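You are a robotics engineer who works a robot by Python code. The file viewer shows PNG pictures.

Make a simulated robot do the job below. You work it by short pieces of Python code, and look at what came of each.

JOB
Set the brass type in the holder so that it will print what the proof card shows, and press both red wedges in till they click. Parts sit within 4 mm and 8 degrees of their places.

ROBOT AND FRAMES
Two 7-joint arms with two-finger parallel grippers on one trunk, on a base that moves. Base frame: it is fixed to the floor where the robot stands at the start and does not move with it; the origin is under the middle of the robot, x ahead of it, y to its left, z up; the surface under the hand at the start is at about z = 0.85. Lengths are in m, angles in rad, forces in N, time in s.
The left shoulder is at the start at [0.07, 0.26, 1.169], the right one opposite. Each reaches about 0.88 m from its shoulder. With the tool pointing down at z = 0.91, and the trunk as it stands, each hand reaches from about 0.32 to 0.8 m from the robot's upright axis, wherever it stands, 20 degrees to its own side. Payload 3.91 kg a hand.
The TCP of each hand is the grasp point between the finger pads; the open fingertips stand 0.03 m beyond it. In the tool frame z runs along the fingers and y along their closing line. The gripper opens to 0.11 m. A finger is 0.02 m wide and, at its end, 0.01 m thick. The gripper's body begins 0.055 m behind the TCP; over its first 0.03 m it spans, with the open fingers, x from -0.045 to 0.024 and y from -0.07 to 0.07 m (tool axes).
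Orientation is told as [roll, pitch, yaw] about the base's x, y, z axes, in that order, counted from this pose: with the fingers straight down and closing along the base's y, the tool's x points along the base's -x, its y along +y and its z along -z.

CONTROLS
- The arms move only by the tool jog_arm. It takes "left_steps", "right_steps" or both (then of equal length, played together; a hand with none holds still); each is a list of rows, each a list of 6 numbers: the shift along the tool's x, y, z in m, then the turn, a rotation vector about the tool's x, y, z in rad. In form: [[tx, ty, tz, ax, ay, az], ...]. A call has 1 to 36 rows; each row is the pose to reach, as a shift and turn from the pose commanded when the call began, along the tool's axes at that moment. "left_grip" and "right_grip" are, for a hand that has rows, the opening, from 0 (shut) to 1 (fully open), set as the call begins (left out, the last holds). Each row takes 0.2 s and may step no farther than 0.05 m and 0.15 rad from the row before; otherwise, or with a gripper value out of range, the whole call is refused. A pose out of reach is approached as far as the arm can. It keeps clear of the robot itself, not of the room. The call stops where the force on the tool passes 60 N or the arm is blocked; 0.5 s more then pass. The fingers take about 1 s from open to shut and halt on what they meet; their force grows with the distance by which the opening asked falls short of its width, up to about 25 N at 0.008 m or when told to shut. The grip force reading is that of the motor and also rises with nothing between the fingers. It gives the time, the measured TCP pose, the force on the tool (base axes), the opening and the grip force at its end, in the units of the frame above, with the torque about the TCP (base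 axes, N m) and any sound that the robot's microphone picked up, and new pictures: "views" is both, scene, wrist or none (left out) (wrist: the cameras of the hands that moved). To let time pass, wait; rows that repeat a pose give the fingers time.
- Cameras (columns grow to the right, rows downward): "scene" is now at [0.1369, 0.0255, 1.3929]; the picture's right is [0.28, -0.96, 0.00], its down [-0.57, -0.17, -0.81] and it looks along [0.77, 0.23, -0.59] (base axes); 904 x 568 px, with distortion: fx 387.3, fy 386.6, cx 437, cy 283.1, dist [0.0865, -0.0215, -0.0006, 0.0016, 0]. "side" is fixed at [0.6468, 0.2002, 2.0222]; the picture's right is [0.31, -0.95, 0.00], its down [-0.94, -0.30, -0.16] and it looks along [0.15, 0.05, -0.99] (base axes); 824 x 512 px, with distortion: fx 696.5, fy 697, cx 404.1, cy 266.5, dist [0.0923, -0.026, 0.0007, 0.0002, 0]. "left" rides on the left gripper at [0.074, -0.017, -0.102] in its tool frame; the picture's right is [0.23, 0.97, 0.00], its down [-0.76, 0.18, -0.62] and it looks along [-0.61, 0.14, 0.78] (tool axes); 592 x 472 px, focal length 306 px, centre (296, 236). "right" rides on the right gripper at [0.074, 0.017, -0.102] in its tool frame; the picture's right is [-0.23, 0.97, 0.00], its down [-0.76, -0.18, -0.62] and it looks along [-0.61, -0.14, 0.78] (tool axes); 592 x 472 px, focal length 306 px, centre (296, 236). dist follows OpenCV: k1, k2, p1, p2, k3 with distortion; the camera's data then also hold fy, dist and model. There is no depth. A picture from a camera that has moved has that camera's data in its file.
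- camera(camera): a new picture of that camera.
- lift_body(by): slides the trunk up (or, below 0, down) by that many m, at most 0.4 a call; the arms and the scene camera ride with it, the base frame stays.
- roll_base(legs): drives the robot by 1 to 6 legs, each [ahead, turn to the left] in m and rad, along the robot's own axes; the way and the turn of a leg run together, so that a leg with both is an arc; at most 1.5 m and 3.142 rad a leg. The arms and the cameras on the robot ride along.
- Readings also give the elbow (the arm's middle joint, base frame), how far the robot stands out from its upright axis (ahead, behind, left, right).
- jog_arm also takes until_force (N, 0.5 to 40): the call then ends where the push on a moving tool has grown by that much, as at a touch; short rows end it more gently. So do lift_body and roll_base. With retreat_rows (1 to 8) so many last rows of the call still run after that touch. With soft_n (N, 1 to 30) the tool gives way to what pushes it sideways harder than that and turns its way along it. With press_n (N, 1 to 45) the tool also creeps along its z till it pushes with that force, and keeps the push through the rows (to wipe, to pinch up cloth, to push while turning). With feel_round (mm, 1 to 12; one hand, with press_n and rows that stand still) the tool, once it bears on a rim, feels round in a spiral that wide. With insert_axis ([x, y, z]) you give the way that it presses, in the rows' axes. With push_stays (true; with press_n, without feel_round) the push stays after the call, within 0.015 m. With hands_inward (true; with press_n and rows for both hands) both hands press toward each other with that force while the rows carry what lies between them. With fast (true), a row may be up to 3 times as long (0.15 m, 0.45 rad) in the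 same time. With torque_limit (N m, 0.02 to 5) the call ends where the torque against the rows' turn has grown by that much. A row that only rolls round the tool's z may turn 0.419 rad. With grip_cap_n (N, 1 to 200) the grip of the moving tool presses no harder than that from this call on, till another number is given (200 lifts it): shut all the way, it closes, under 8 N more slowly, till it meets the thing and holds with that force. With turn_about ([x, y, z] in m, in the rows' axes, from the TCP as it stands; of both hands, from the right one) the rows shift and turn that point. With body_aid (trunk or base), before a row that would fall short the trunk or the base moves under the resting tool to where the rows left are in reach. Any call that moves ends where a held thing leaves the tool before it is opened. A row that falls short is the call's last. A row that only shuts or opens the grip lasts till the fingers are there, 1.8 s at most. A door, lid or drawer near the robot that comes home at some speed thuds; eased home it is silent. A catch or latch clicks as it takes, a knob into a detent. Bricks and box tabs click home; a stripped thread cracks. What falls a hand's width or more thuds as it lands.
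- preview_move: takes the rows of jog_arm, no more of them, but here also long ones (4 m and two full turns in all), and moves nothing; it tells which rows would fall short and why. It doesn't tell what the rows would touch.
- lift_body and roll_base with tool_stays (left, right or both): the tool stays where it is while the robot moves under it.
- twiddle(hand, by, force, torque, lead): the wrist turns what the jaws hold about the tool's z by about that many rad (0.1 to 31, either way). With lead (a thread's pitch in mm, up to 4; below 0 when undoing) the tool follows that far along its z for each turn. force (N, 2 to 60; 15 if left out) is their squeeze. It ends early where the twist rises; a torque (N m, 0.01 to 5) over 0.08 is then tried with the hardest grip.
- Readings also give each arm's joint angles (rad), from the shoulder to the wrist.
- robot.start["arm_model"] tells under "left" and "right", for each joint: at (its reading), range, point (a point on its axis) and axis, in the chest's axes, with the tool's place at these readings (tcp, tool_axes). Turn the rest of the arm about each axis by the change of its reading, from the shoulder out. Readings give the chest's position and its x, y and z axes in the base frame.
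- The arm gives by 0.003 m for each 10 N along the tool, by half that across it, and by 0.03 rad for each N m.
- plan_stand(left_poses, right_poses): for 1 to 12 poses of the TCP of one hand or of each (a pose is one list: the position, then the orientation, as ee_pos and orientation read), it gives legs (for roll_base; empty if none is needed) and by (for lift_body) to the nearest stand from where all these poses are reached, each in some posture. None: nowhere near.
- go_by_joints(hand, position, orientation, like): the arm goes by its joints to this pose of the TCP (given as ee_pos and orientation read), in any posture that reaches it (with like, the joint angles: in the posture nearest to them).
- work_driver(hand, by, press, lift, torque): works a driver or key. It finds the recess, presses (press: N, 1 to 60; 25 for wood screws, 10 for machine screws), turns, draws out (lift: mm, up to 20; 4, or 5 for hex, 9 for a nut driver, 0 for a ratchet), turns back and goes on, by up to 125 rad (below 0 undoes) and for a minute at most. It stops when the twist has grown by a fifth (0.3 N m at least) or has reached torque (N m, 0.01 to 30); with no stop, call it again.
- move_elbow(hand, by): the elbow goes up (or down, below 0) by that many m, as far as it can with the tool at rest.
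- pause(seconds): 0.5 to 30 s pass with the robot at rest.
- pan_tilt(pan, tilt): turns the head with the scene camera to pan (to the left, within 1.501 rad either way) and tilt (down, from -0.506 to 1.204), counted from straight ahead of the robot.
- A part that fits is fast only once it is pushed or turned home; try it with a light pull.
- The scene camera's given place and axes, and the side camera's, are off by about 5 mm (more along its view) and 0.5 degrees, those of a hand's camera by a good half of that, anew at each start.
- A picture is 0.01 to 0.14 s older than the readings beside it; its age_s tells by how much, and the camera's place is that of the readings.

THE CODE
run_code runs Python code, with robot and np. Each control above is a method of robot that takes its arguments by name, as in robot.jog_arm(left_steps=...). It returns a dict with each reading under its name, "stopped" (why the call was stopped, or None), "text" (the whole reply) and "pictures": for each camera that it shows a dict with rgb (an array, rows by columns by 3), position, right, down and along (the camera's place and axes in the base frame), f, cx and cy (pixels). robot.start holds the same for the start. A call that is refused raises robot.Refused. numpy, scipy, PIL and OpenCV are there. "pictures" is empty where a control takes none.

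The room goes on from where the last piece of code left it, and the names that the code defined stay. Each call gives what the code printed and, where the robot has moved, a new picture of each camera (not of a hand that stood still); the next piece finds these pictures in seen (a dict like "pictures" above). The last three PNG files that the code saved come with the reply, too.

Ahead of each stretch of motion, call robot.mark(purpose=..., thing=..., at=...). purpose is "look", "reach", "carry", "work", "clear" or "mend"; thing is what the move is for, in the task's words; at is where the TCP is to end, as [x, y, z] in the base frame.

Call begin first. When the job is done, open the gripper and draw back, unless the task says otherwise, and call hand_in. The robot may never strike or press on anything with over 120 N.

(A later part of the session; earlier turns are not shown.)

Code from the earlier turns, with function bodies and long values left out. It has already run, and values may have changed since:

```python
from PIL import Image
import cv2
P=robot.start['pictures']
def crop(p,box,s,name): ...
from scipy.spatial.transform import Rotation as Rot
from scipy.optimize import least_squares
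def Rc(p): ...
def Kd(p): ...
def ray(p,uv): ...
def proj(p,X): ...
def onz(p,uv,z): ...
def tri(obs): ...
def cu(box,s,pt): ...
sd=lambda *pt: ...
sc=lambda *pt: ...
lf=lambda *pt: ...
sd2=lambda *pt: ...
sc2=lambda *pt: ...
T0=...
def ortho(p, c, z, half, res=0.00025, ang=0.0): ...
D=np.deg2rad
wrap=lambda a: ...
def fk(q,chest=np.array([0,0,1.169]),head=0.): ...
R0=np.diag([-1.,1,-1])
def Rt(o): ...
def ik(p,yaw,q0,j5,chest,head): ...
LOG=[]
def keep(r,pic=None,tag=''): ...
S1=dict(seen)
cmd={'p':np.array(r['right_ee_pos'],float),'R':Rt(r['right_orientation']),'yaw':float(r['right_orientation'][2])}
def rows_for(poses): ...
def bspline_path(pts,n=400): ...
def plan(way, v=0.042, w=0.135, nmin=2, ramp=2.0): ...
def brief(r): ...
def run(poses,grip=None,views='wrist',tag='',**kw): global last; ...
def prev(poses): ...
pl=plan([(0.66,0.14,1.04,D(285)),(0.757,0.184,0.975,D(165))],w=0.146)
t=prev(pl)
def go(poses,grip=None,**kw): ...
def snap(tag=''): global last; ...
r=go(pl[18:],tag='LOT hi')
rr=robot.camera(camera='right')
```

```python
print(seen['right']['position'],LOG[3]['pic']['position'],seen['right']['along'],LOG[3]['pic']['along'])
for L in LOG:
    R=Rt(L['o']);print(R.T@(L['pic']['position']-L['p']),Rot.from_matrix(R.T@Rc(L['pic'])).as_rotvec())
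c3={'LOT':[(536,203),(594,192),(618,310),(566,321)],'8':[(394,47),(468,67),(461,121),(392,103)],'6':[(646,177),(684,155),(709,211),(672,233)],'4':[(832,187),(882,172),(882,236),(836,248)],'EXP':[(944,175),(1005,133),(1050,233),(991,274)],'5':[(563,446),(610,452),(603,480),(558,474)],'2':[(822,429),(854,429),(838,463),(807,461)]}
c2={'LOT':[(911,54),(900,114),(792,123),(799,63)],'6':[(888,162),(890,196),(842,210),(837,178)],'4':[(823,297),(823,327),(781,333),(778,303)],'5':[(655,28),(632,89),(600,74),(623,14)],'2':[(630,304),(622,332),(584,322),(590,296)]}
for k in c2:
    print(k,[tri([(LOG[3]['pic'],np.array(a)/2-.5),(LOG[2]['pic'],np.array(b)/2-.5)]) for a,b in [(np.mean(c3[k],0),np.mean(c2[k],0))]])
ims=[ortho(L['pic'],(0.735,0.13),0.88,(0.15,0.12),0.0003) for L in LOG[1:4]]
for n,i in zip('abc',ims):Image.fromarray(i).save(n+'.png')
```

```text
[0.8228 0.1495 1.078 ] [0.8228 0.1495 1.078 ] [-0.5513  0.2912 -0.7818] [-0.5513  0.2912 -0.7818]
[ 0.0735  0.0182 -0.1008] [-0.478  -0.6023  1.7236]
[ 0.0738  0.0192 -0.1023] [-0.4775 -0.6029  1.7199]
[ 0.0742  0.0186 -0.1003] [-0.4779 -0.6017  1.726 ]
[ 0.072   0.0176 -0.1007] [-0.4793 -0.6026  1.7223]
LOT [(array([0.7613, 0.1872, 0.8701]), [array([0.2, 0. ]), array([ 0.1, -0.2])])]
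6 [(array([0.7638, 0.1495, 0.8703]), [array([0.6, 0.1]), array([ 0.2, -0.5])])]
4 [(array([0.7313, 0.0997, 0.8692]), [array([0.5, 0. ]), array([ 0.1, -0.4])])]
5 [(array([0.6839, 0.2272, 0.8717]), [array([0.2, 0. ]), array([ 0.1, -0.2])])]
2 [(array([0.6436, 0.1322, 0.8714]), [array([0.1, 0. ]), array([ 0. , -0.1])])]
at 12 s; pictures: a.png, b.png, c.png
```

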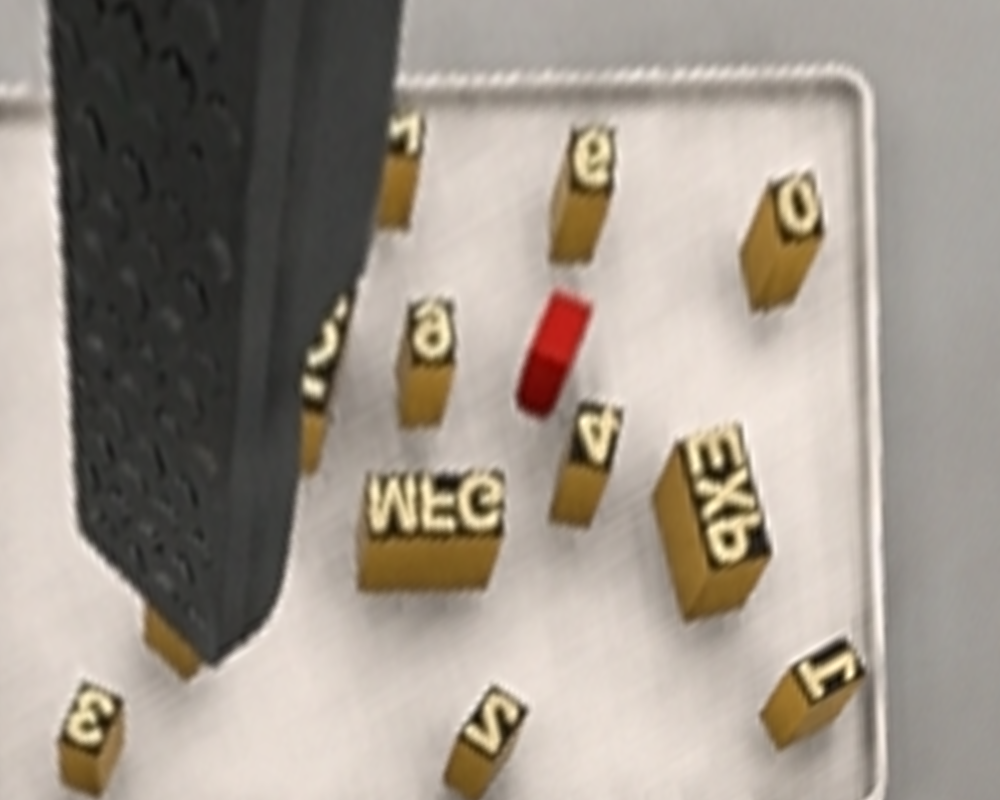

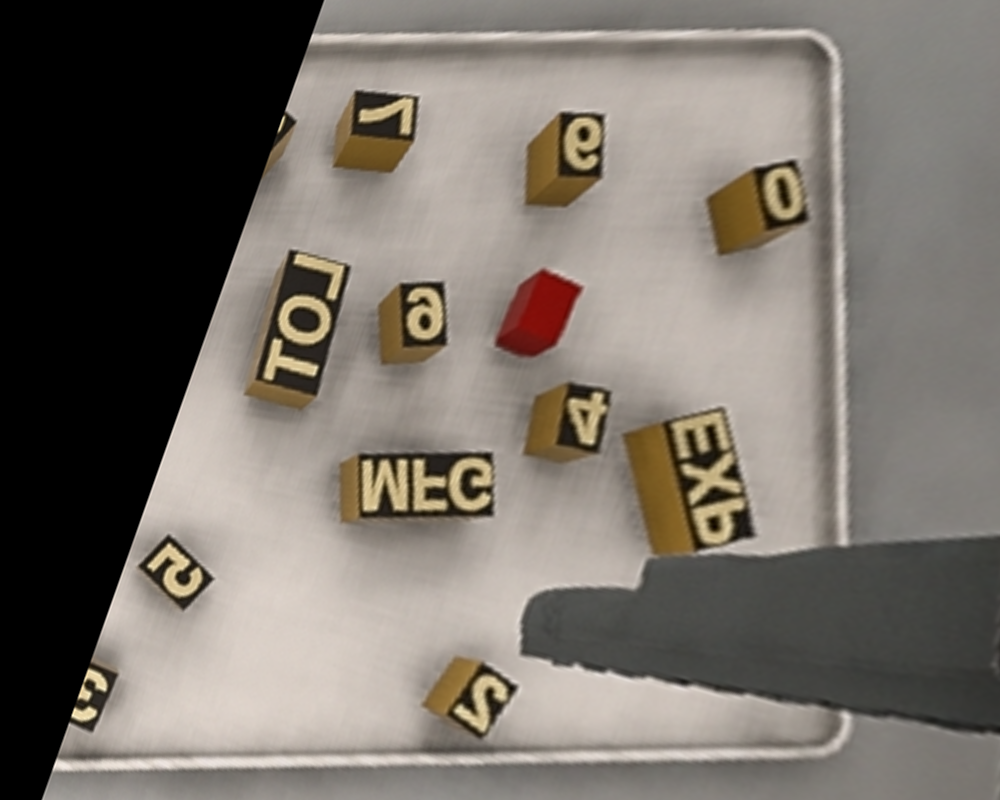

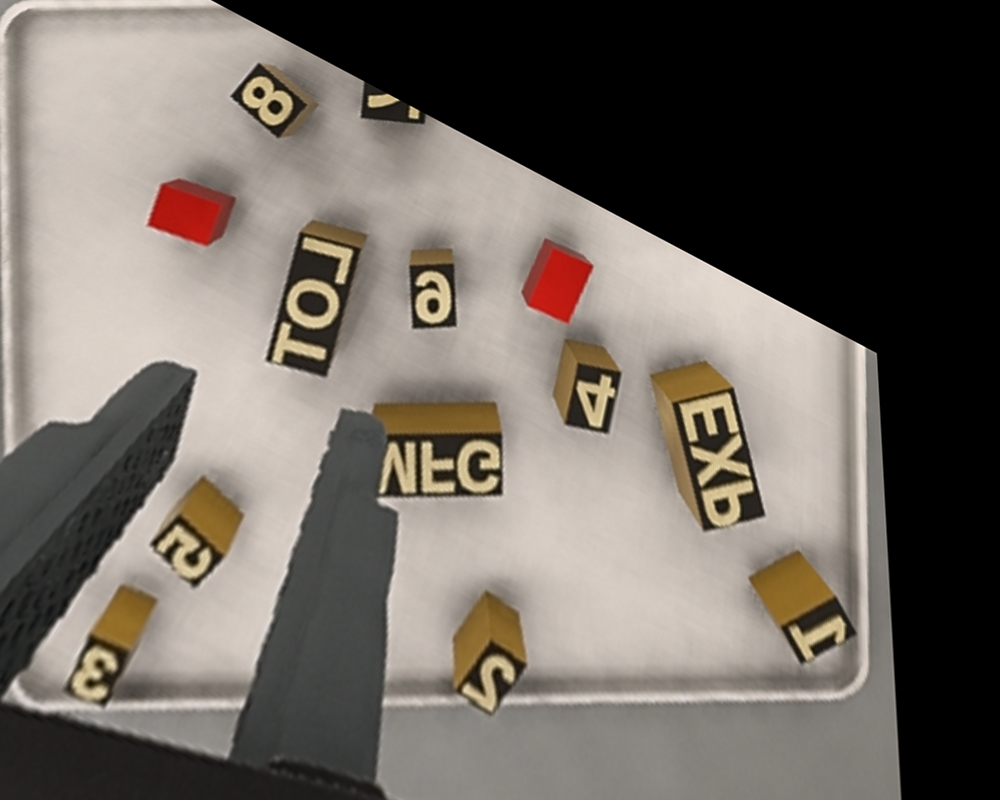

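```python
from scipy.ndimage import map_coordinates, gaussian_filter
ZT=0.871
TH={'LOT':75,'EXP':105,'4':170,'7':-92,'1':-62,'5':47,'0':13,'3':-22,'2':-37,'8':50,'6':2,'9':-3,'MFG':180}
side=S1['side']
PC={}
for k in TH:
    X=onz(side,sd2(*T0[k][0]),ZT)[0];PC[k]=np.array([X[0],X[1],D(TH[k])])
print({k:v[:2] for k,v in PC.items() if k in c2})
off=np.array([0.7613,0.1872])-PC['LOT'][:2]
for k in PC:PC[k][:2]+=off
def tiles(pics,keys,pose=None,z=None,half=(0.024,0.014),res=0.0002,box=None):
    pose=pose or PC;rows=[]
    for k in keys:
        row=[]
        for p in pics:
            o=ortho(p,pose[k][:2],z or ZT,half,res,pose[k][2]).copy()
            if box:
                w,h=box(k);cx,cy=o.shape[1]/2-.5,o.shape[0]/2-.5
                cv2.rectangle(o,(round(cx-w/2/res),round(cy-h/2/res)),(round(cx+w/2/res),round(cy+h/2/res)),(0,255,255),1)
            row.append(o)
        rows.append(np.hstack(row))
    return np.vstack(rows)
sz=lambda k:(0.042 if len(k)==3 else 0.014,0.019)
pics=[side,LOG[1]['pic'],LOG[2]['pic'],LOG[3]['pic']]
ks=list(TH)
Image.fromarray(tiles(pics,ks[:7],box=sz)).save('a.png');Image.fromarray(tiles(pics,ks[7:],box=sz)).save('b.png')
```

```text
{'LOT': array([0.762 , 0.1818]), '4': array([0.7326, 0.094 ]), '5': array([0.684 , 0.2219]), '2': array([0.6434, 0.126 ]), '6': array([0.7639, 0.1447])}
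at 12 s; pictures: a.png, b.png
```

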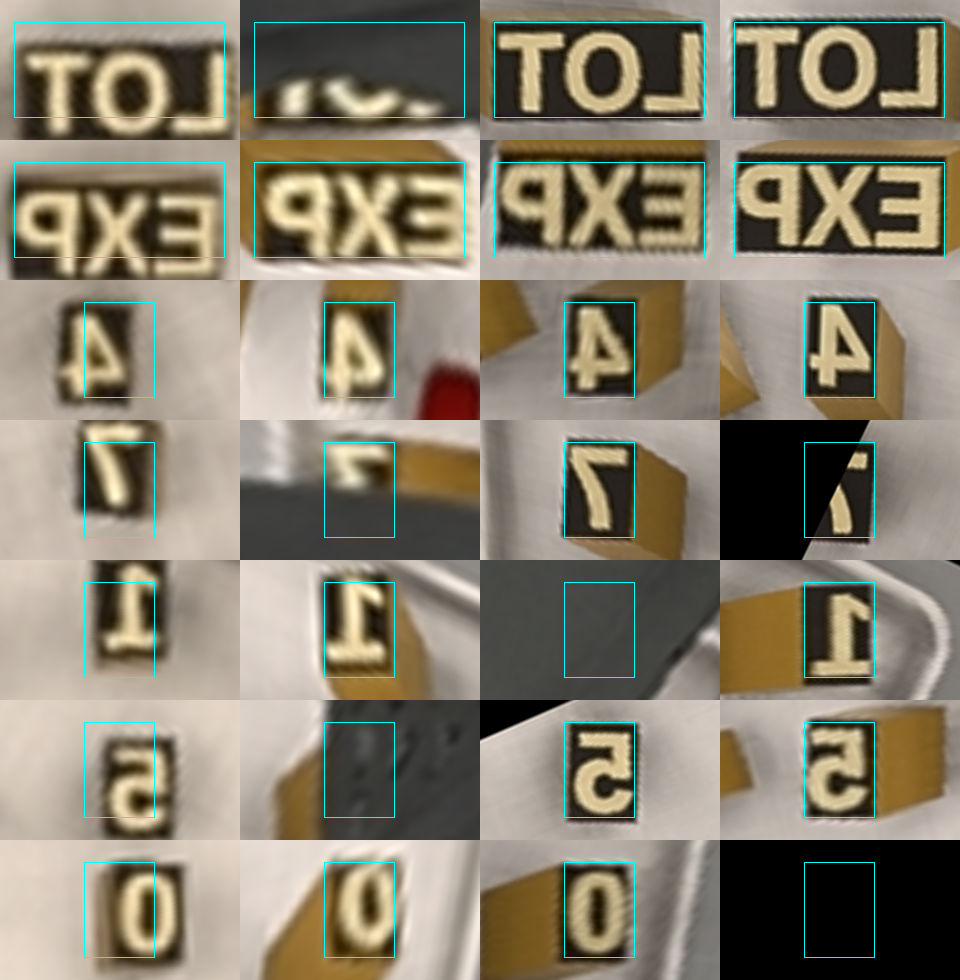

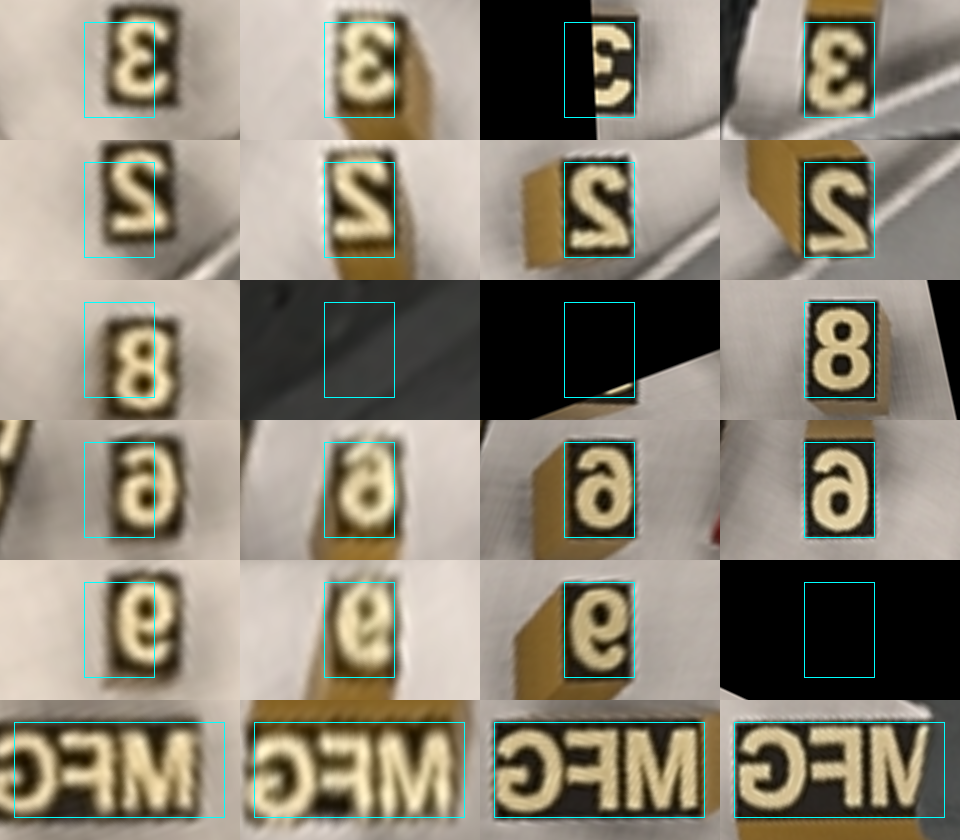

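```python
def gray(p):
    if 'g' not in p: p['g']=p['rgb'].astype(np.float32)@np.array([.5,.4,.1],np.float32)
    return p['g']
def L2W(pose,u,v,z):
    a=pose[2];u=np.asarray(u,float);v=np.asarray(v,float)
    return np.stack([pose[0]+u*np.sin(a)+v*np.cos(a),pose[1]-u*np.cos(a)+v*np.sin(a),np.zeros(np.broadcast(u,v).shape)+z],-1)
def samp(p,X,g=None):
    uv=proj(p,X.reshape(-1,3));g=gray(p) if g is None else g
    return map_coordinates(g,[uv[:,1],uv[:,0]],order=1,mode='nearest').reshape(X.shape[:-1])
def fitrect(p,pose,w,h,z,rng=0.002,g=None,its=3):
    pose=np.array(pose,float)
    for it in range(its):
        d=np.arange(-rng,rng+1e-9,0.00005);best=None
        for da in np.arange(-5,5.1,0.25)*(1 if it==0 else .4):
            q=pose+[0,0,D(da)];E=[];s=0
            for ax,sg in((0,1),(0,-1),(1,1),(1,-1)):
                t=np.linspace(-.45,.45,40)*(h if ax==0 else w)
                n=sg*((w if ax==0 else h)/2+d)
                N,T=np.meshgrid(n,t)
                I=samp(p,L2W(q,N,T,z) if ax==0 else L2W(q,T,N,z),g).mean(0)
                G=np.gradient(gaussian_filter(I,5,mode='nearest'));i=G.argmax();s+=G[i];E.append(d[i])
            if best is None or s>best[0]:best=(s,q,E)
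        s,q,E=best
        X=L2W(q,(E[0]-E[1])/2,(E[2]-E[3])/2,z);pose=np.array([X[0],X[1],q[2]]);W=w+E[0]+E[1];H=h+E[2]+E[3];rng=min(rng,0.0012)
    return pose,W,H
vis={2:['LOT','EXP','4','7','5','0','2','6','9','MFG'],3:['LOT','EXP','4','1','5','3','2','8','6'],1:['EXP','4','1','0','3','2','6','9','MFG']}
FR={}
for i in (2,3):
    for k in vis[i]:
        FR[i,k]=fitrect(LOG[i]['pic'],PC[k],sz(k)[0],0.02,ZT)
        q,W,H=FR[i,k];print(i,k,q[:2],round(np.rad2deg(q[2]),1),round(W*1e3,1),round(H*1e3,1))
Image.fromarray(np.hstack([ortho(LOG[3]['pic'],FR[3,'8'][0][:2],ZT,(0.009,0.012),0.00004,FR[3,'8'][0][2]),ortho(LOG[2]['pic'],FR[2,'0'][0][:2],ZT,(0.009,0.012),0.00004,FR[2,'0'][0][2])])).save('a.png')
crop(LOG[3]['pic'],(190,145,400,305),6,'b.png')
```

```text
2 LOT [0.761 0.187] 75.2 42.2 19.8
2 EXP [0.7124 0.0609] 103.7 41.8 19.7
2 4 [0.7314 0.1   ] 168.7 13.8 19.8
2 7 [0.8251 0.1617] -95.6 13.9 19.8
2 5 [0.6834 0.2264] 45.9 13.8 19.8
2 0 [0.8005 0.0387] 12.0 14.0 19.7
2 2 [0.6436 0.1315] -34.6 13.8 19.9
2 6 [0.7635 0.1496] 2.6 13.8 19.8
2 9 [0.816  0.1008] -2.5 13.8 19.8
2 MFG [0.7105 0.1489] 180.6 42.0 19.8
3 LOT [0.7609 0.1877] 75.2 42.1 19.9
3 EXP [0.7123 0.0605] 103.9 42.0 19.8
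3 4 [0.7315 0.0998] 167.4 14.0 19.8
3 1 [0.6587 0.0291] -61.0 13.8 19.9
3 5 [0.6835 0.2273] 45.8 13.9 19.8
3 3 [0.6457 0.2556] -23.6 14.0 19.9
3 2 [0.6436 0.1319] -35.2 14.0 19.9
3 8 [0.8249 0.2017] 49.1 13.9 20.0
3 6 [0.7636 0.1501] 2.6 13.9 19.8
at 12 s; pictures: a.png, b.png
```

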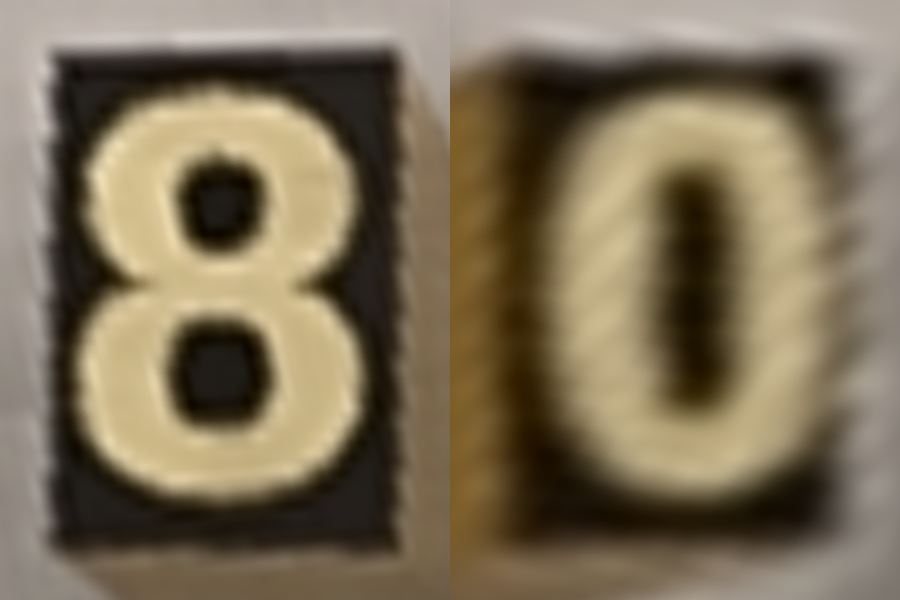

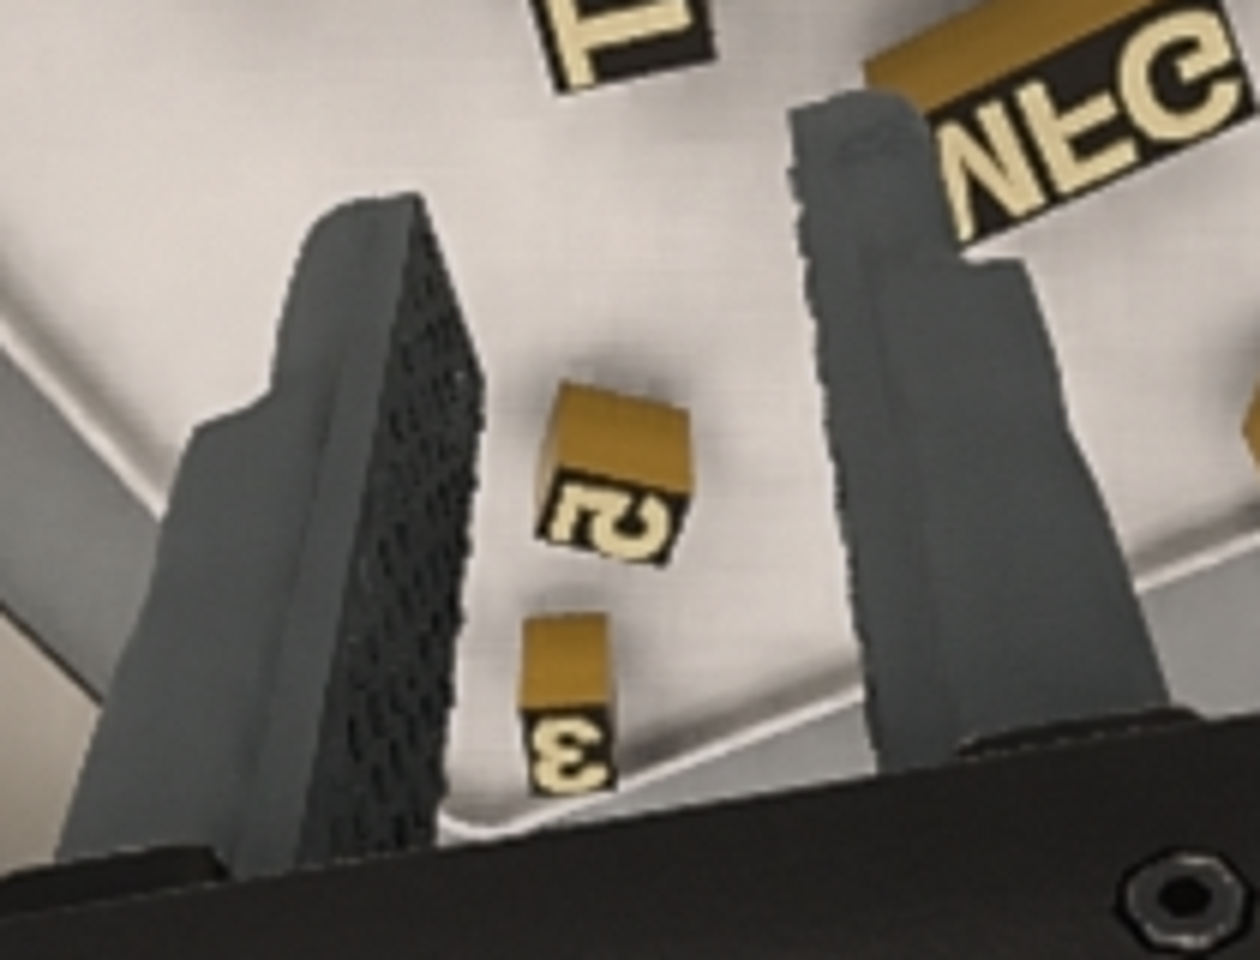

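```python
crop(LOG[1]['pic'],(150,180,220,250),10,'t1.png');crop(LOG[0]['pic'],(390,125,460,195),10,'t2.png')
Image.fromarray(np.hstack([np.array(Image.open('t1.png')),np.array(Image.open('t2.png'))])).save('a.png')
Rm=Rot.from_matrix([Rt(L['o']).T@Rc(L['pic']) for L in LOG]).mean().as_matrix();tm=np.array([0.074,0.017,-0.102]);print(Rm.T)
def campic(p,pos,R):
    q={k:v for k,v in p.items()};q['position']=pos;q['right'],q['down'],q['along']=R.T;return q
tc=campic(LOG[3]['pic'],tm,Rm)
print(proj(tc,[(0.01,-0.0145,0.03),(-0.01,-0.0145,0.03),(0.01,0.0145,0.03),(0.01,-0.055,0.03),(-0.01,-0.055,0.03),(0.01,0.055,0.03),(-0.01,0.055,0.03)]))
def drawbox(p,boxes,roi,s,name=None):
    im=np.array(Image.fromarray(p['rgb']).crop(roi).resize(((roi[2]-roi[0])*s,(roi[3]-roi[1])*s),Image.BICUBIC))
    for pose,w,h,z0,z1 in boxes:
        u=np.array([-1,1,1,-1])*w/2;v=np.array([-1,-1,1,1])*h/2
        for z,col in((z0,(0,255,0)),(z1,(0,255,255))):
            uv=(proj(p,L2W(pose,u,v,z))+.5-roi[:2])*s-.5
            cv2.polylines(im,[np.round(uv*16).astype(np.int32)],True,col,1,cv2.LINE_AA,4)
    if name:Image.fromarray(im).save(name)
    return im
drawbox(LOG[3]['pic'],[(FR[3,k][0],sz(k)[0],0.02,ZT-0.024,ZT) for k in vis[3]],(370,25,590,245),5,'b.png')
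crop(LOG[3]['pic'],(186,88,246,148),9,'t1.png');crop(LOG[2]['pic'],(405,103,465,163),9,'t2.png')
Image.fromarray(np.hstack([np.array(Image.open('t1.png')),np.array(Image.open('t2.png'))])).save('c.png')
import os;os.remove('t1.png');os.remove('t2.png')
```

```text
[[-0.2266  0.974   0.0001]
 [-0.7619 -0.1772 -0.623 ]
 [-0.6068 -0.1413  0.7822]]
[[262.2343 177.7212]
 [273.5606 211.5735]
 [321.9627 165.0016]
 [184.1993 194.3393]
 [200.8922 225.7867]
 [411.3664 145.9624]
 [411.2809 184.6367]]
at 12 s; pictures: a.png, b.png, c.png
```

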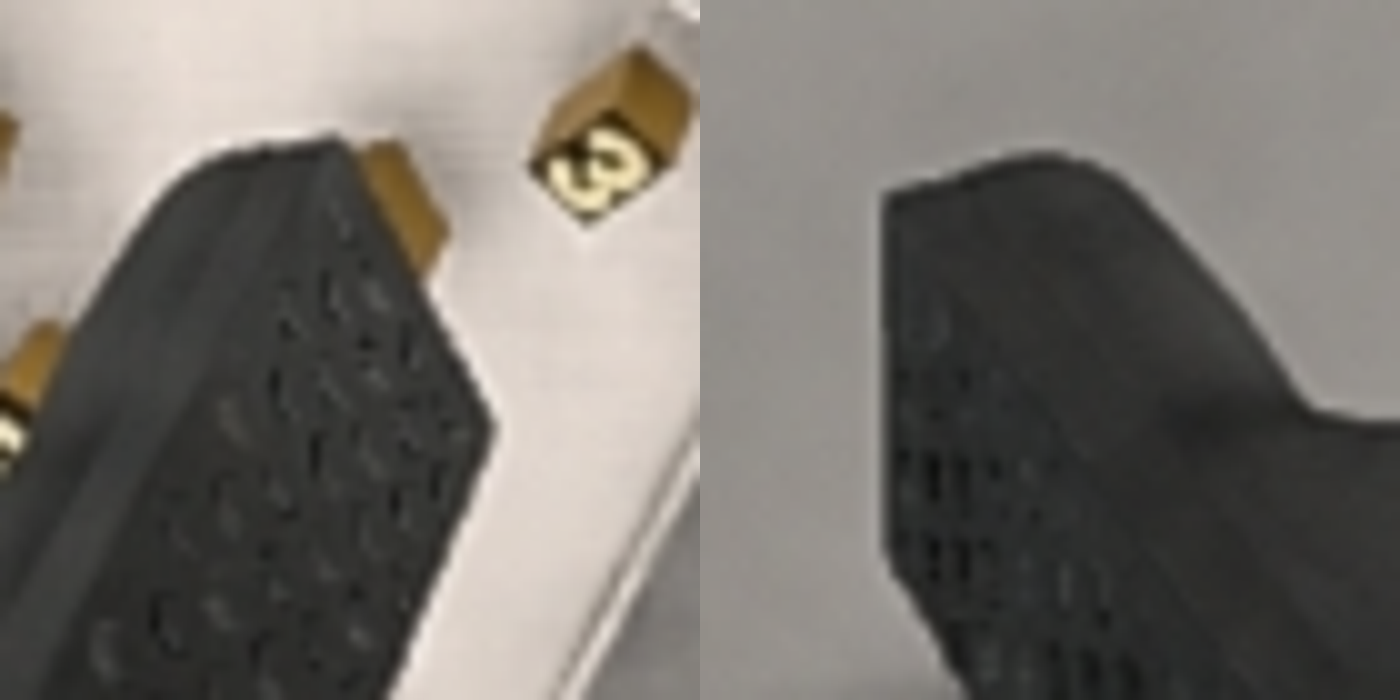

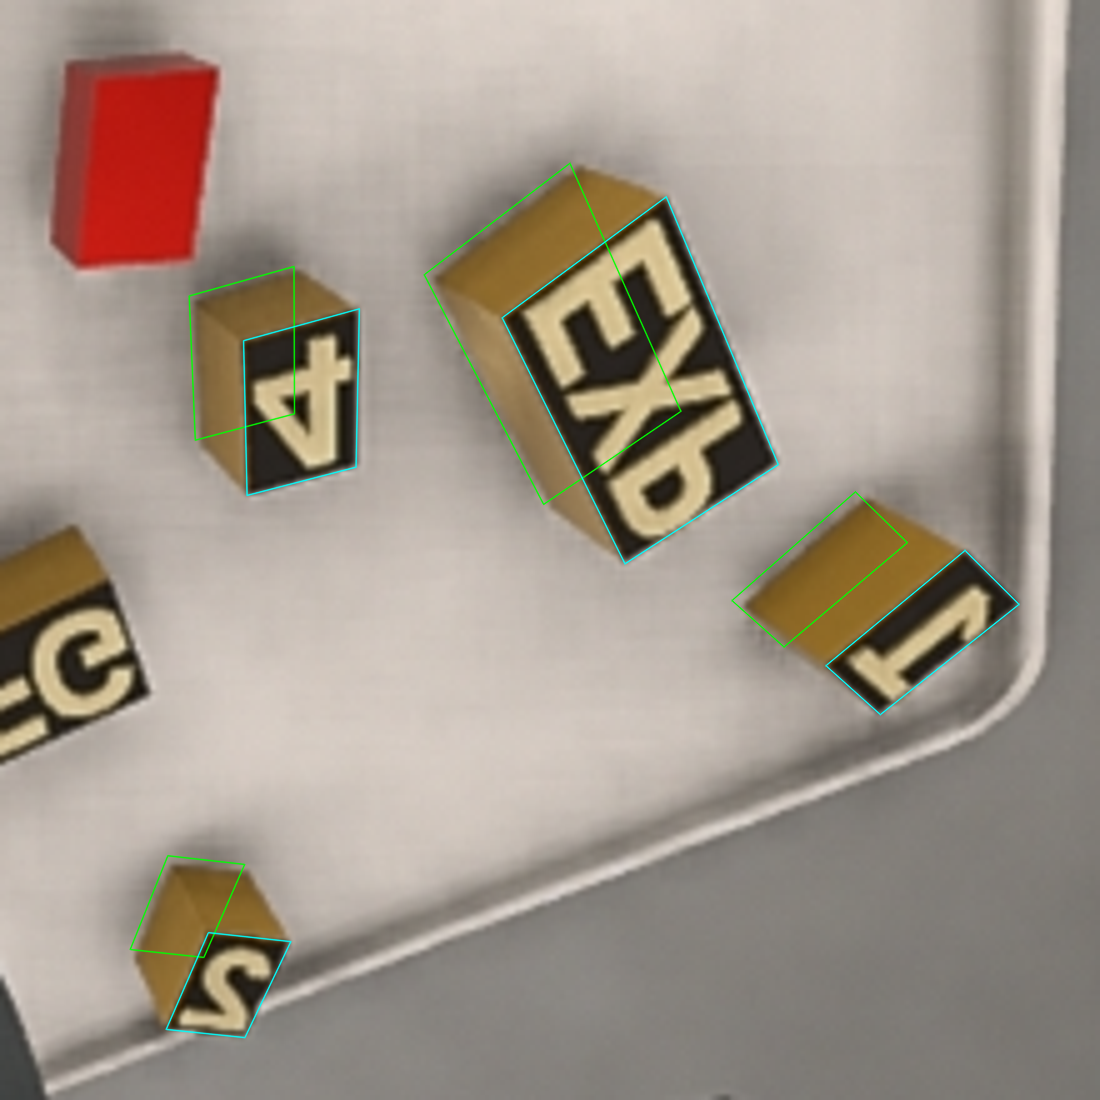

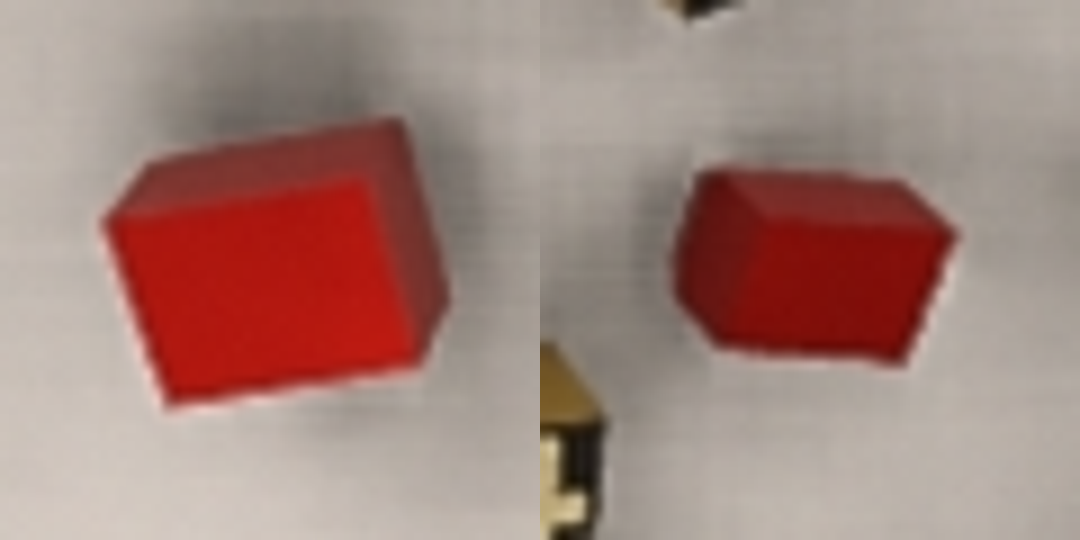

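```python
for z in (0.889,):
    ims=[ortho(p,(0.472,0.403),z,(0.085,0.06),0.00025) for p in (P['scene'],S1['scene'],P['left'],LOG[1]['pic'])]
    Image.fromarray(np.vstack([np.hstack(ims[:2]),np.hstack(ims[2:])])).save('a.png')
Image.fromarray(ortho(side,(0.472,0.403),0.889,(0.11,0.075),0.0002)).save('b.png')
```

```text
at 12 s; pictures: a.png, b.png
```

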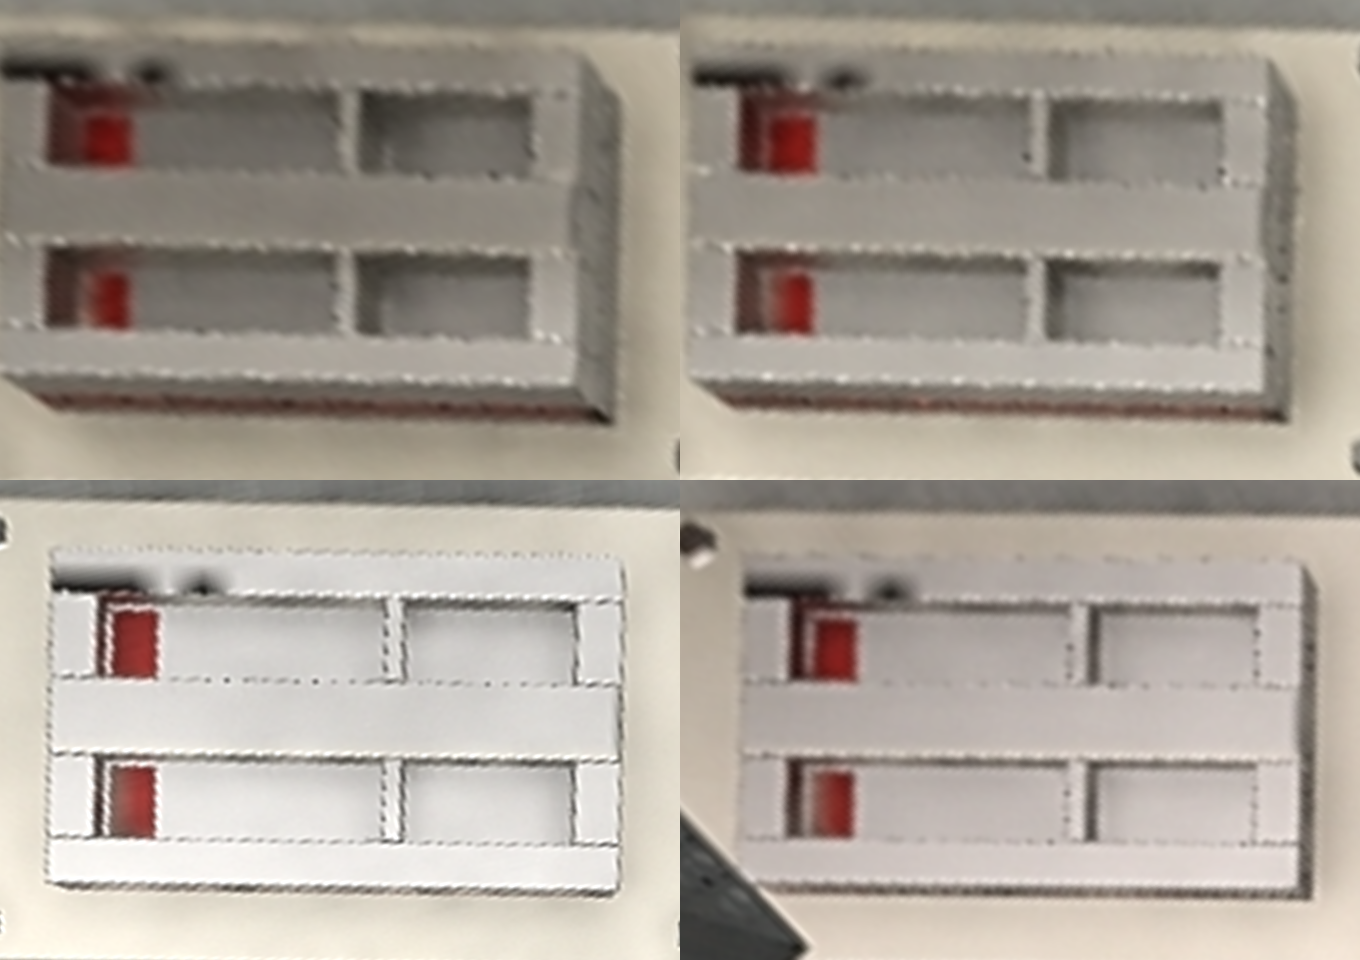

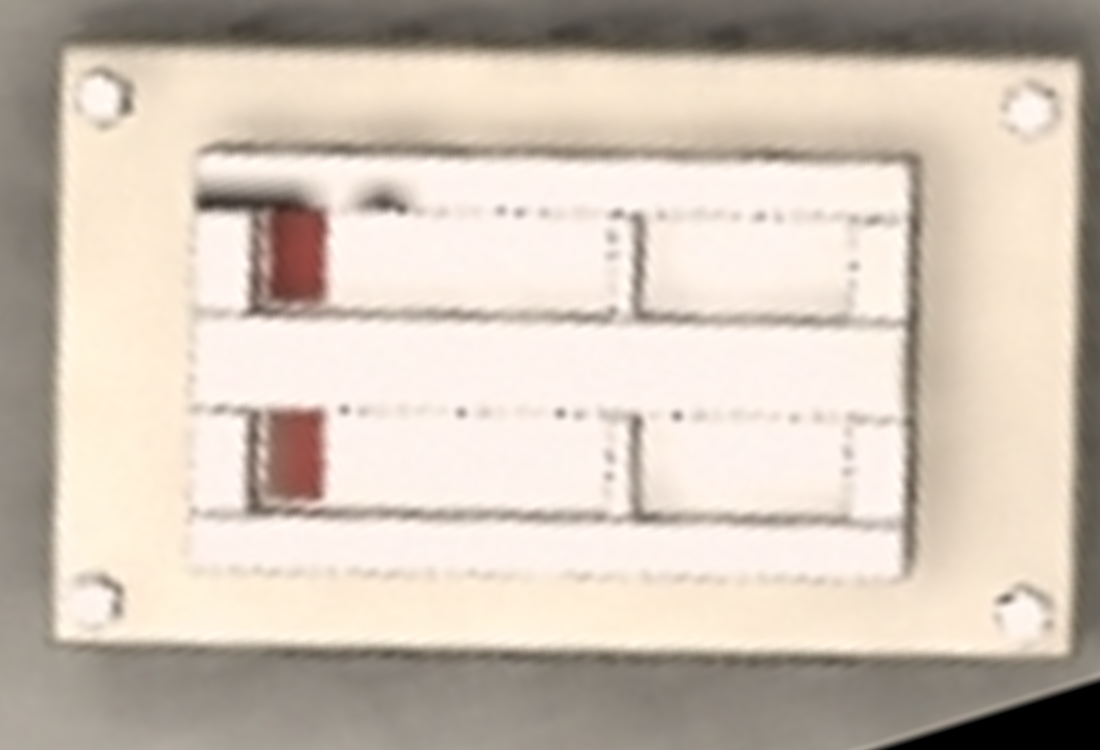

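```python
U4=np.array([-1,1,1,-1])/2;V4=np.array([-1,-1,1,1])/2
sz=lambda k:(0.042 if len(k)==3 else 0.014,0.02)
for k in PC:
    PC[k]=np.mean([FR[i,k][0] for i in (2,3) if (i,k) in FR],0)
OBS=[] # view, name, 4 corner pixels
def addobs(i,k,q,z,p=None):
    p=p or LOG[i]['pic'];OBS.append((i,k,proj(p,L2W(q,U4*sz(k)[0],V4*0.02,z))))
for (i,k),(q,W,H) in FR.items(): addobs(i,k,q,ZT)
for k in vis[1]:
    q,W,H=fitrect(LOG[1]['pic'],PC[k]+[0.001,-0.001,0],*sz(k),ZT,rng=0.0016);print(1,k,(q-PC[k])*[1e3,1e3,57.3],round(W*1e3,1),round(H*1e3,1))
    if abs(W-sz(k)[0])<.0012 and abs(H-.02)<.0012: addobs(1,k,q,ZT)
for k in PC:
    q,W,H=fitrect(side,PC[k]+[0.0007,-0.0054,0],*sz(k),ZT,rng=0.0016);print('s',k,(q-PC[k])*[1e3,1e3,57.3],round(W*1e3,1),round(H*1e3,1))
    if abs(W-sz(k)[0])<.0015 and abs(H-.02)<.0015: addobs('s',k,q,ZT,side)
```

```text
1 EXP [ 0.9216 -1.9773  1.0001] 42.2 20.3
1 4 [ 0.6466 -1.4617 -0.1   ] 14.1 20.0
1 1 [ 1.7387 -1.9297  1.5001] 14.1 20.3
1 0 [ 1.3677 -2.199  -0.1   ] 14.4 20.2
1 3 [-0.2878 -2.481  -0.45  ] 14.4 20.3
1 2 [ 0.4639 -1.9061  0.45  ] 14.1 20.5
1 6 [ 0.1344 -1.3229  0.25  ] 14.3 20.5
1 9 [ 0.5423 -1.2881  1.0001] 14.2 20.9
1 MFG [ 0.4256 -1.2014 -0.3   ] 43.0 20.6
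s LOT [ 0.7408 -5.1521 -0.25  ] 43.4 20.5
s EXP [ 0.7757 -6.103   0.5   ] 43.1 20.7
s 4 [ 0.439  -5.5503  0.45  ] 14.8 20.4
s 7 [ 1.0203 -5.008  -0.7501] 14.6 20.5
s 1 [ 0.1472 -6.1467  0.65  ] 14.7 20.7
s 5 [ 0.0023 -4.9713  0.15  ] 14.6 20.6
s 0 [ 1.4138 -6.3621  0.7501] 14.6 20.6
s 3 [-0.1704 -5.2029  0.    ] 14.4 20.4
s 2 [-0.2359 -5.3903  0.05  ] 14.6 20.7
s 8 [ 0.54   -5.3951  0.4   ] 15.0 20.7
s 6 [ 0.3638 -5.1653 -0.2   ] 15.0 20.8
s 9 [ 1.2719 -5.465  -1.2001] 15.0 20.7
s MFG [ 0.2942 -4.8796 -0.1   ] 43.2 20.6
at 12 s; pictures: none, as the robot has not moved
```

```python
FT=[(0.11,1,-1,182.9,192.7),(0.11,-1,-1,199.1,222.3),(0.11,1,1,407.8,143.8),(0.11,-1,1,408.0,179.3),(0.029,1,-1,258.7,176.7),(0.029,-1,-1,270.2,207.8),(0.029,1,1,320.8,163.2)]
def toolpose(L):
    R=Rc(L['pic'])@Rm.T;return L['pic']['position']-R@tm,R
rv=lambda v:Rot.from_rotvec(v).as_matrix()
def BA(sp=0.0003,sr=0.0007,useF=True):
    ks=list(PC);vs=sorted({i for i,_,_ in OBS if i!='s'})
    def un(x):
        return x[:6],x[6:12],x[12],x[13:15],x[15:15+3*len(ks)].reshape(-1,3),x[15+3*len(ks):].reshape(-1,6)
    def cams(x):
        m,s,z,f,pc,dv=un(x);C={'s':campic(side,side['position']+s[:3],Rc(side)@rv(s[3:]))}
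        for j,i in enumerate(vs):
            p,R=toolpose(LOG[i]);R=R@rv(dv[j,3:]);C[i]=campic(LOG[i]['pic'],p+dv[j,:3]+R@(tm+m[:3]),R@Rm@rv(m[3:]))
        return C
    def f(x,rep=False):
        m,s,z,fg,pc,dv=un(x);C=cams(x);r=[];E={}
        for i,k,uv in OBS:
            e=proj(C[i],L2W(pc[ks.index(k)],U4*sz(k)[0],V4*0.02,z))-uv
            c=e.mean(0);E.setdefault(i,[]).append(c);r+=[c/(0.15),(e-c).ravel()/(1.0 if i in('s',1) else 0.5)]
        T=campic(LOG[3]['pic'],tm+m[:3],Rm@rv(m[3:]))
        e=proj(T,[(a*(0.01+fg[0]),b*(w/2+fg[1]),0.03) for w,a,b,_,_ in FT])-np.array(FT)[:,3:]
        r+=[e.ravel()/(0.5 if useF else 100),m[:3]/0.002,m[3:]/0.004,s[:3]/0.007,s[3:]/0.008,fg/0.001,dv[:,:3].ravel()/sp,dv[:,3:].ravel()/sr]
        if rep: print({i:np.round(np.std(v),2) for i,v in E.items()},'finger',np.round(e.ravel(),1))
        return np.concatenate(r)
    x0=np.r_[np.zeros(12),ZT,0,0,np.concatenate([PC[k] for k in ks]),np.zeros(6*len(vs))]
    R=least_squares(f,x0,x_scale=1e-3);m,s,z,fg,pc,dv=un(R.x);f(R.x,True)
    sd_=np.sqrt(np.diag(np.linalg.inv(R.jac.T@R.jac)))
    print('cost',round(2*R.cost,1),'mount',m*1e3,'sd',sd_[:6]*1e3,'\nz',z,sd_[12],'fg',fg*1e3,'side',s*1e3);print(dv*1e3)
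    return dict(m=m,z=z,pc=dict(zip(ks,pc)),C=cams(R.x))
B=BA(0.0001,0.0002,False);print(B['pc']['LOT'])
B=BA(0.0001,0.0002);print(B['pc']['LOT'])
B=BA(0.001,0.001);print(B['pc']['LOT'])
for L in LOG: p,R=toolpose(L);print(p,Rot.from_matrix(R@R0.T).as_euler('xyz'),L['p'],L['o'])
```

```text
{2: np.float64(0.09), 3: np.float64(0.1), 1: np.float64(0.13), 's': np.float64(0.07)} finger [1.5 2.2 1.9 3.6 1.6 3.  1.4 5.6 3.  1.7 2.9 3.9 0.1 2.5]
cost 48.8 mount [ 1.6639  0.5372 -0.5195 -6.8348  1.2085  2.1884] sd [0.3398 0.241  1.9222 1.1485 0.631  0.9248] 
z 0.8731475394460434 0.001945605583374484 fg [-0.0003  0.0011] side [ 0.9456 -0.4155 -6.5816  1.1518 -3.9327  2.0511]
[[ 0.0173 -0.0156  0.022   0.0112 -0.0244  0.093 ]
 [ 0.0096  0.0276  0.1341 -0.0647 -0.0298  0.0152]
 [-0.0271 -0.0119 -0.1547  0.0523  0.035  -0.1057]]
[0.7613 0.1868 1.311 ]
{2: np.float64(0.1), 3: np.float64(0.09), 1: np.float64(0.15), 's': np.float64(0.08)} finger [ 0.8  0.1  0.3 -0.3  0.5  0.3  0.5  0.8  0.6 -0.3  0.  -0.   0.6 -0.3]
cost 82.4 mount [ 1.5515  1.4447 -3.7412 -7.8827 -0.9268  3.1549] sd [0.2902 0.1467 0.3141 1.0004 0.4662 0.8177] 
z 0.8768540801618916 0.00037856421778733213 fg [-0.4808  1.0267] side [ 0.9389 -0.4001 -4.6969  1.2309 -3.3798  3.83  ]
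[[ 0.0547 -0.0187 -0.0001 -0.0146 -0.037   0.0586]
 [-0.1769  0.019   0.1251  0.0495 -0.0535  0.0405]
 [ 0.1219 -0.0002 -0.124   0.0226  0.0836 -0.1095]]
[0.7613 0.1863 1.3088]
{2: np.float64(0.04), 3: np.float64(0.06), 1: np.float64(0.08), 's': np.float64(0.07)} finger [ 0.2  0.3 -0.3 -0.2  0.1  0.1  0.1  0.5  0.4 -0.3 -0.2 -0.1 -0.1 -0.3]
cost 36.1 mount [ 0.9601  1.4084 -3.2837 -6.1906 -0.3191  4.7948] sd [0.3761 0.2498 0.547  1.275  1.4816 1.5154] 
z 0.8750825214842267 0.0009442744731610059 fg [-0.5512  0.8502] side [-0.6969  0.5753 -2.5996  2.0858 -1.9533  4.4754]
[[ 0.1403 -0.3961  0.3905 -0.2756 -0.2188  1.0691]
 [-0.8838  0.554   0.3965  0.2098 -0.2182 -0.0729]
 [ 0.7577 -0.1696 -0.7339  0.2083  0.1203 -1.0044]]
[0.7614 0.1861 1.3088]
[ 0.3783 -0.0795  1.1924] [ 0.0012  0.0002 -0.0015] [ 0.3778 -0.0807  1.1936] [ 0.001  0.    -0.001]
[0.4196 0.2802 1.1931] [0.0003 0.0011 0.7675] [0.4209 0.2784 1.1928] [0.002 0.001 0.765]
[0.6534 0.1774 1.0447] [-0.0017  0.0016 -1.6816] [0.6518 0.1773 1.0465] [-0.003  0.001 -1.679]
[0.7555 0.1848 0.976 ] [ 0.0012 -0.0009  2.8826] [0.7577 0.1849 0.9773] [0.001 0.    2.882]
at 12 s; pictures: none, as the robot has not moved
```

```python
B=BA(0.0004,0.0006)
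def setcal(B):
    global MT,MR,ZT
    MT=tm+B['m'][:3];MR=Rm@rv(B['m'][3:]);ZT=B['z'];PC.update(B['pc'])
setcal(B)
def cal(i):
    p,R=toolpose(LOG[i]);return campic(LOG[i]['pic'],p+R@MT,R@MR)
def inhand(i):
    # camera in a frame riding with the tool, as if the hand stood at the origin with yaw 90 deg
    R=Rt([0,0,np.pi/2]);return campic(LOG[i]['pic'],R@MT,R@MR)
def err(i=-1):
    p,R=toolpose(LOG[i]);print('  cam-pose - cmd (mm)',(p-cmd['p'])*1e3,'mrad',Rot.from_matrix(R@cmd['R'].T).as_rotvec()*1e3,' reading-cmd',(LOG[i]['p']-cmd['p'])*1e3)
p,R=toolpose(LOG[3]);cmd['p']=p+[0.0007,-0.0005,0];cmd['R']=Rt([0,0,2.8815]);cmd['yaw']=2.8815
q=PC['LOT']
r=go(plan([(q[0],q[1],0.95,q[2]+np.pi/2),(q[0],q[1],ZT+0.02,q[2]+np.pi/2)],v=0.025),tag='LOT pre');err()
q2,W,H=fitrect(cal(-1),q,*sz('LOT'),ZT);print((q2-q)*[1e3,1e3,57.3],W,H)
drawbox(cal(-1),[(PC[k],*sz(k),ZT-0.022,ZT) for k in ('LOT','6','MFG','5','4')],(170,90,450,300),4,'a.png');
```

```text
{2: np.float64(0.05), 3: np.float64(0.06), 1: np.float64(0.1), 's': np.float64(0.07)} finger [ 0.4  0.3 -0.1 -0.2  0.1  0.2  0.2  0.6  0.4 -0.3 -0.2 -0.   0.1 -0.3]
cost 48.5 mount [ 1.1965  1.5025 -3.5871 -6.558  -0.8417  4.3733] sd [0.3419 0.1959 0.453  1.1258 1.0118 1.294 ] 
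z 0.8757555492895236 0.0005721055923969147 fg [-0.5194  0.949 ] side [-0.3652  0.1455 -2.9596  1.9911 -2.3989  4.5676]
[[ 0.2381 -0.1799  0.0995 -0.0805 -0.163   0.5962]
 [-0.7233  0.291   0.4297  0.1603 -0.1063  0.0175]
 [ 0.4864 -0.1116 -0.5195  0.0843  0.1803 -0.6305]]
6 rows: every row is in reach
t 13.8 pos [0.7629 0.1857 0.8959] ori [ 0.003 -0.001  2.885] cmd [0.7614 0.1861 0.8958] 2.8793 
  F [0.2, -0.3, -2.1] M [-0.03, 0.03, -0.02] w 0.029 gf 0.0 stop None 
  q [1.881, 0.717, -2.194, 1.552, -1.162, 0.241, 0.264] elbow [0.6944, -0.0261, 1.2448] chest [0.0921, 0.0743, 1.1691]
  >> right joints allow a turn about the tool's z of: [2.793, -3.316]
  log 4
  cam-pose - cmd (mm) [0.0553 0.6292 0.221 ] mrad [-0.594  -0.0349  2.9904]  reading-cmd [ 1.5176 -0.4182  0.1445]
[ 0.243   3.1528 -1.0001] 0.0426 0.0185
at 14 s; pictures: scene, right, side, a.png
```

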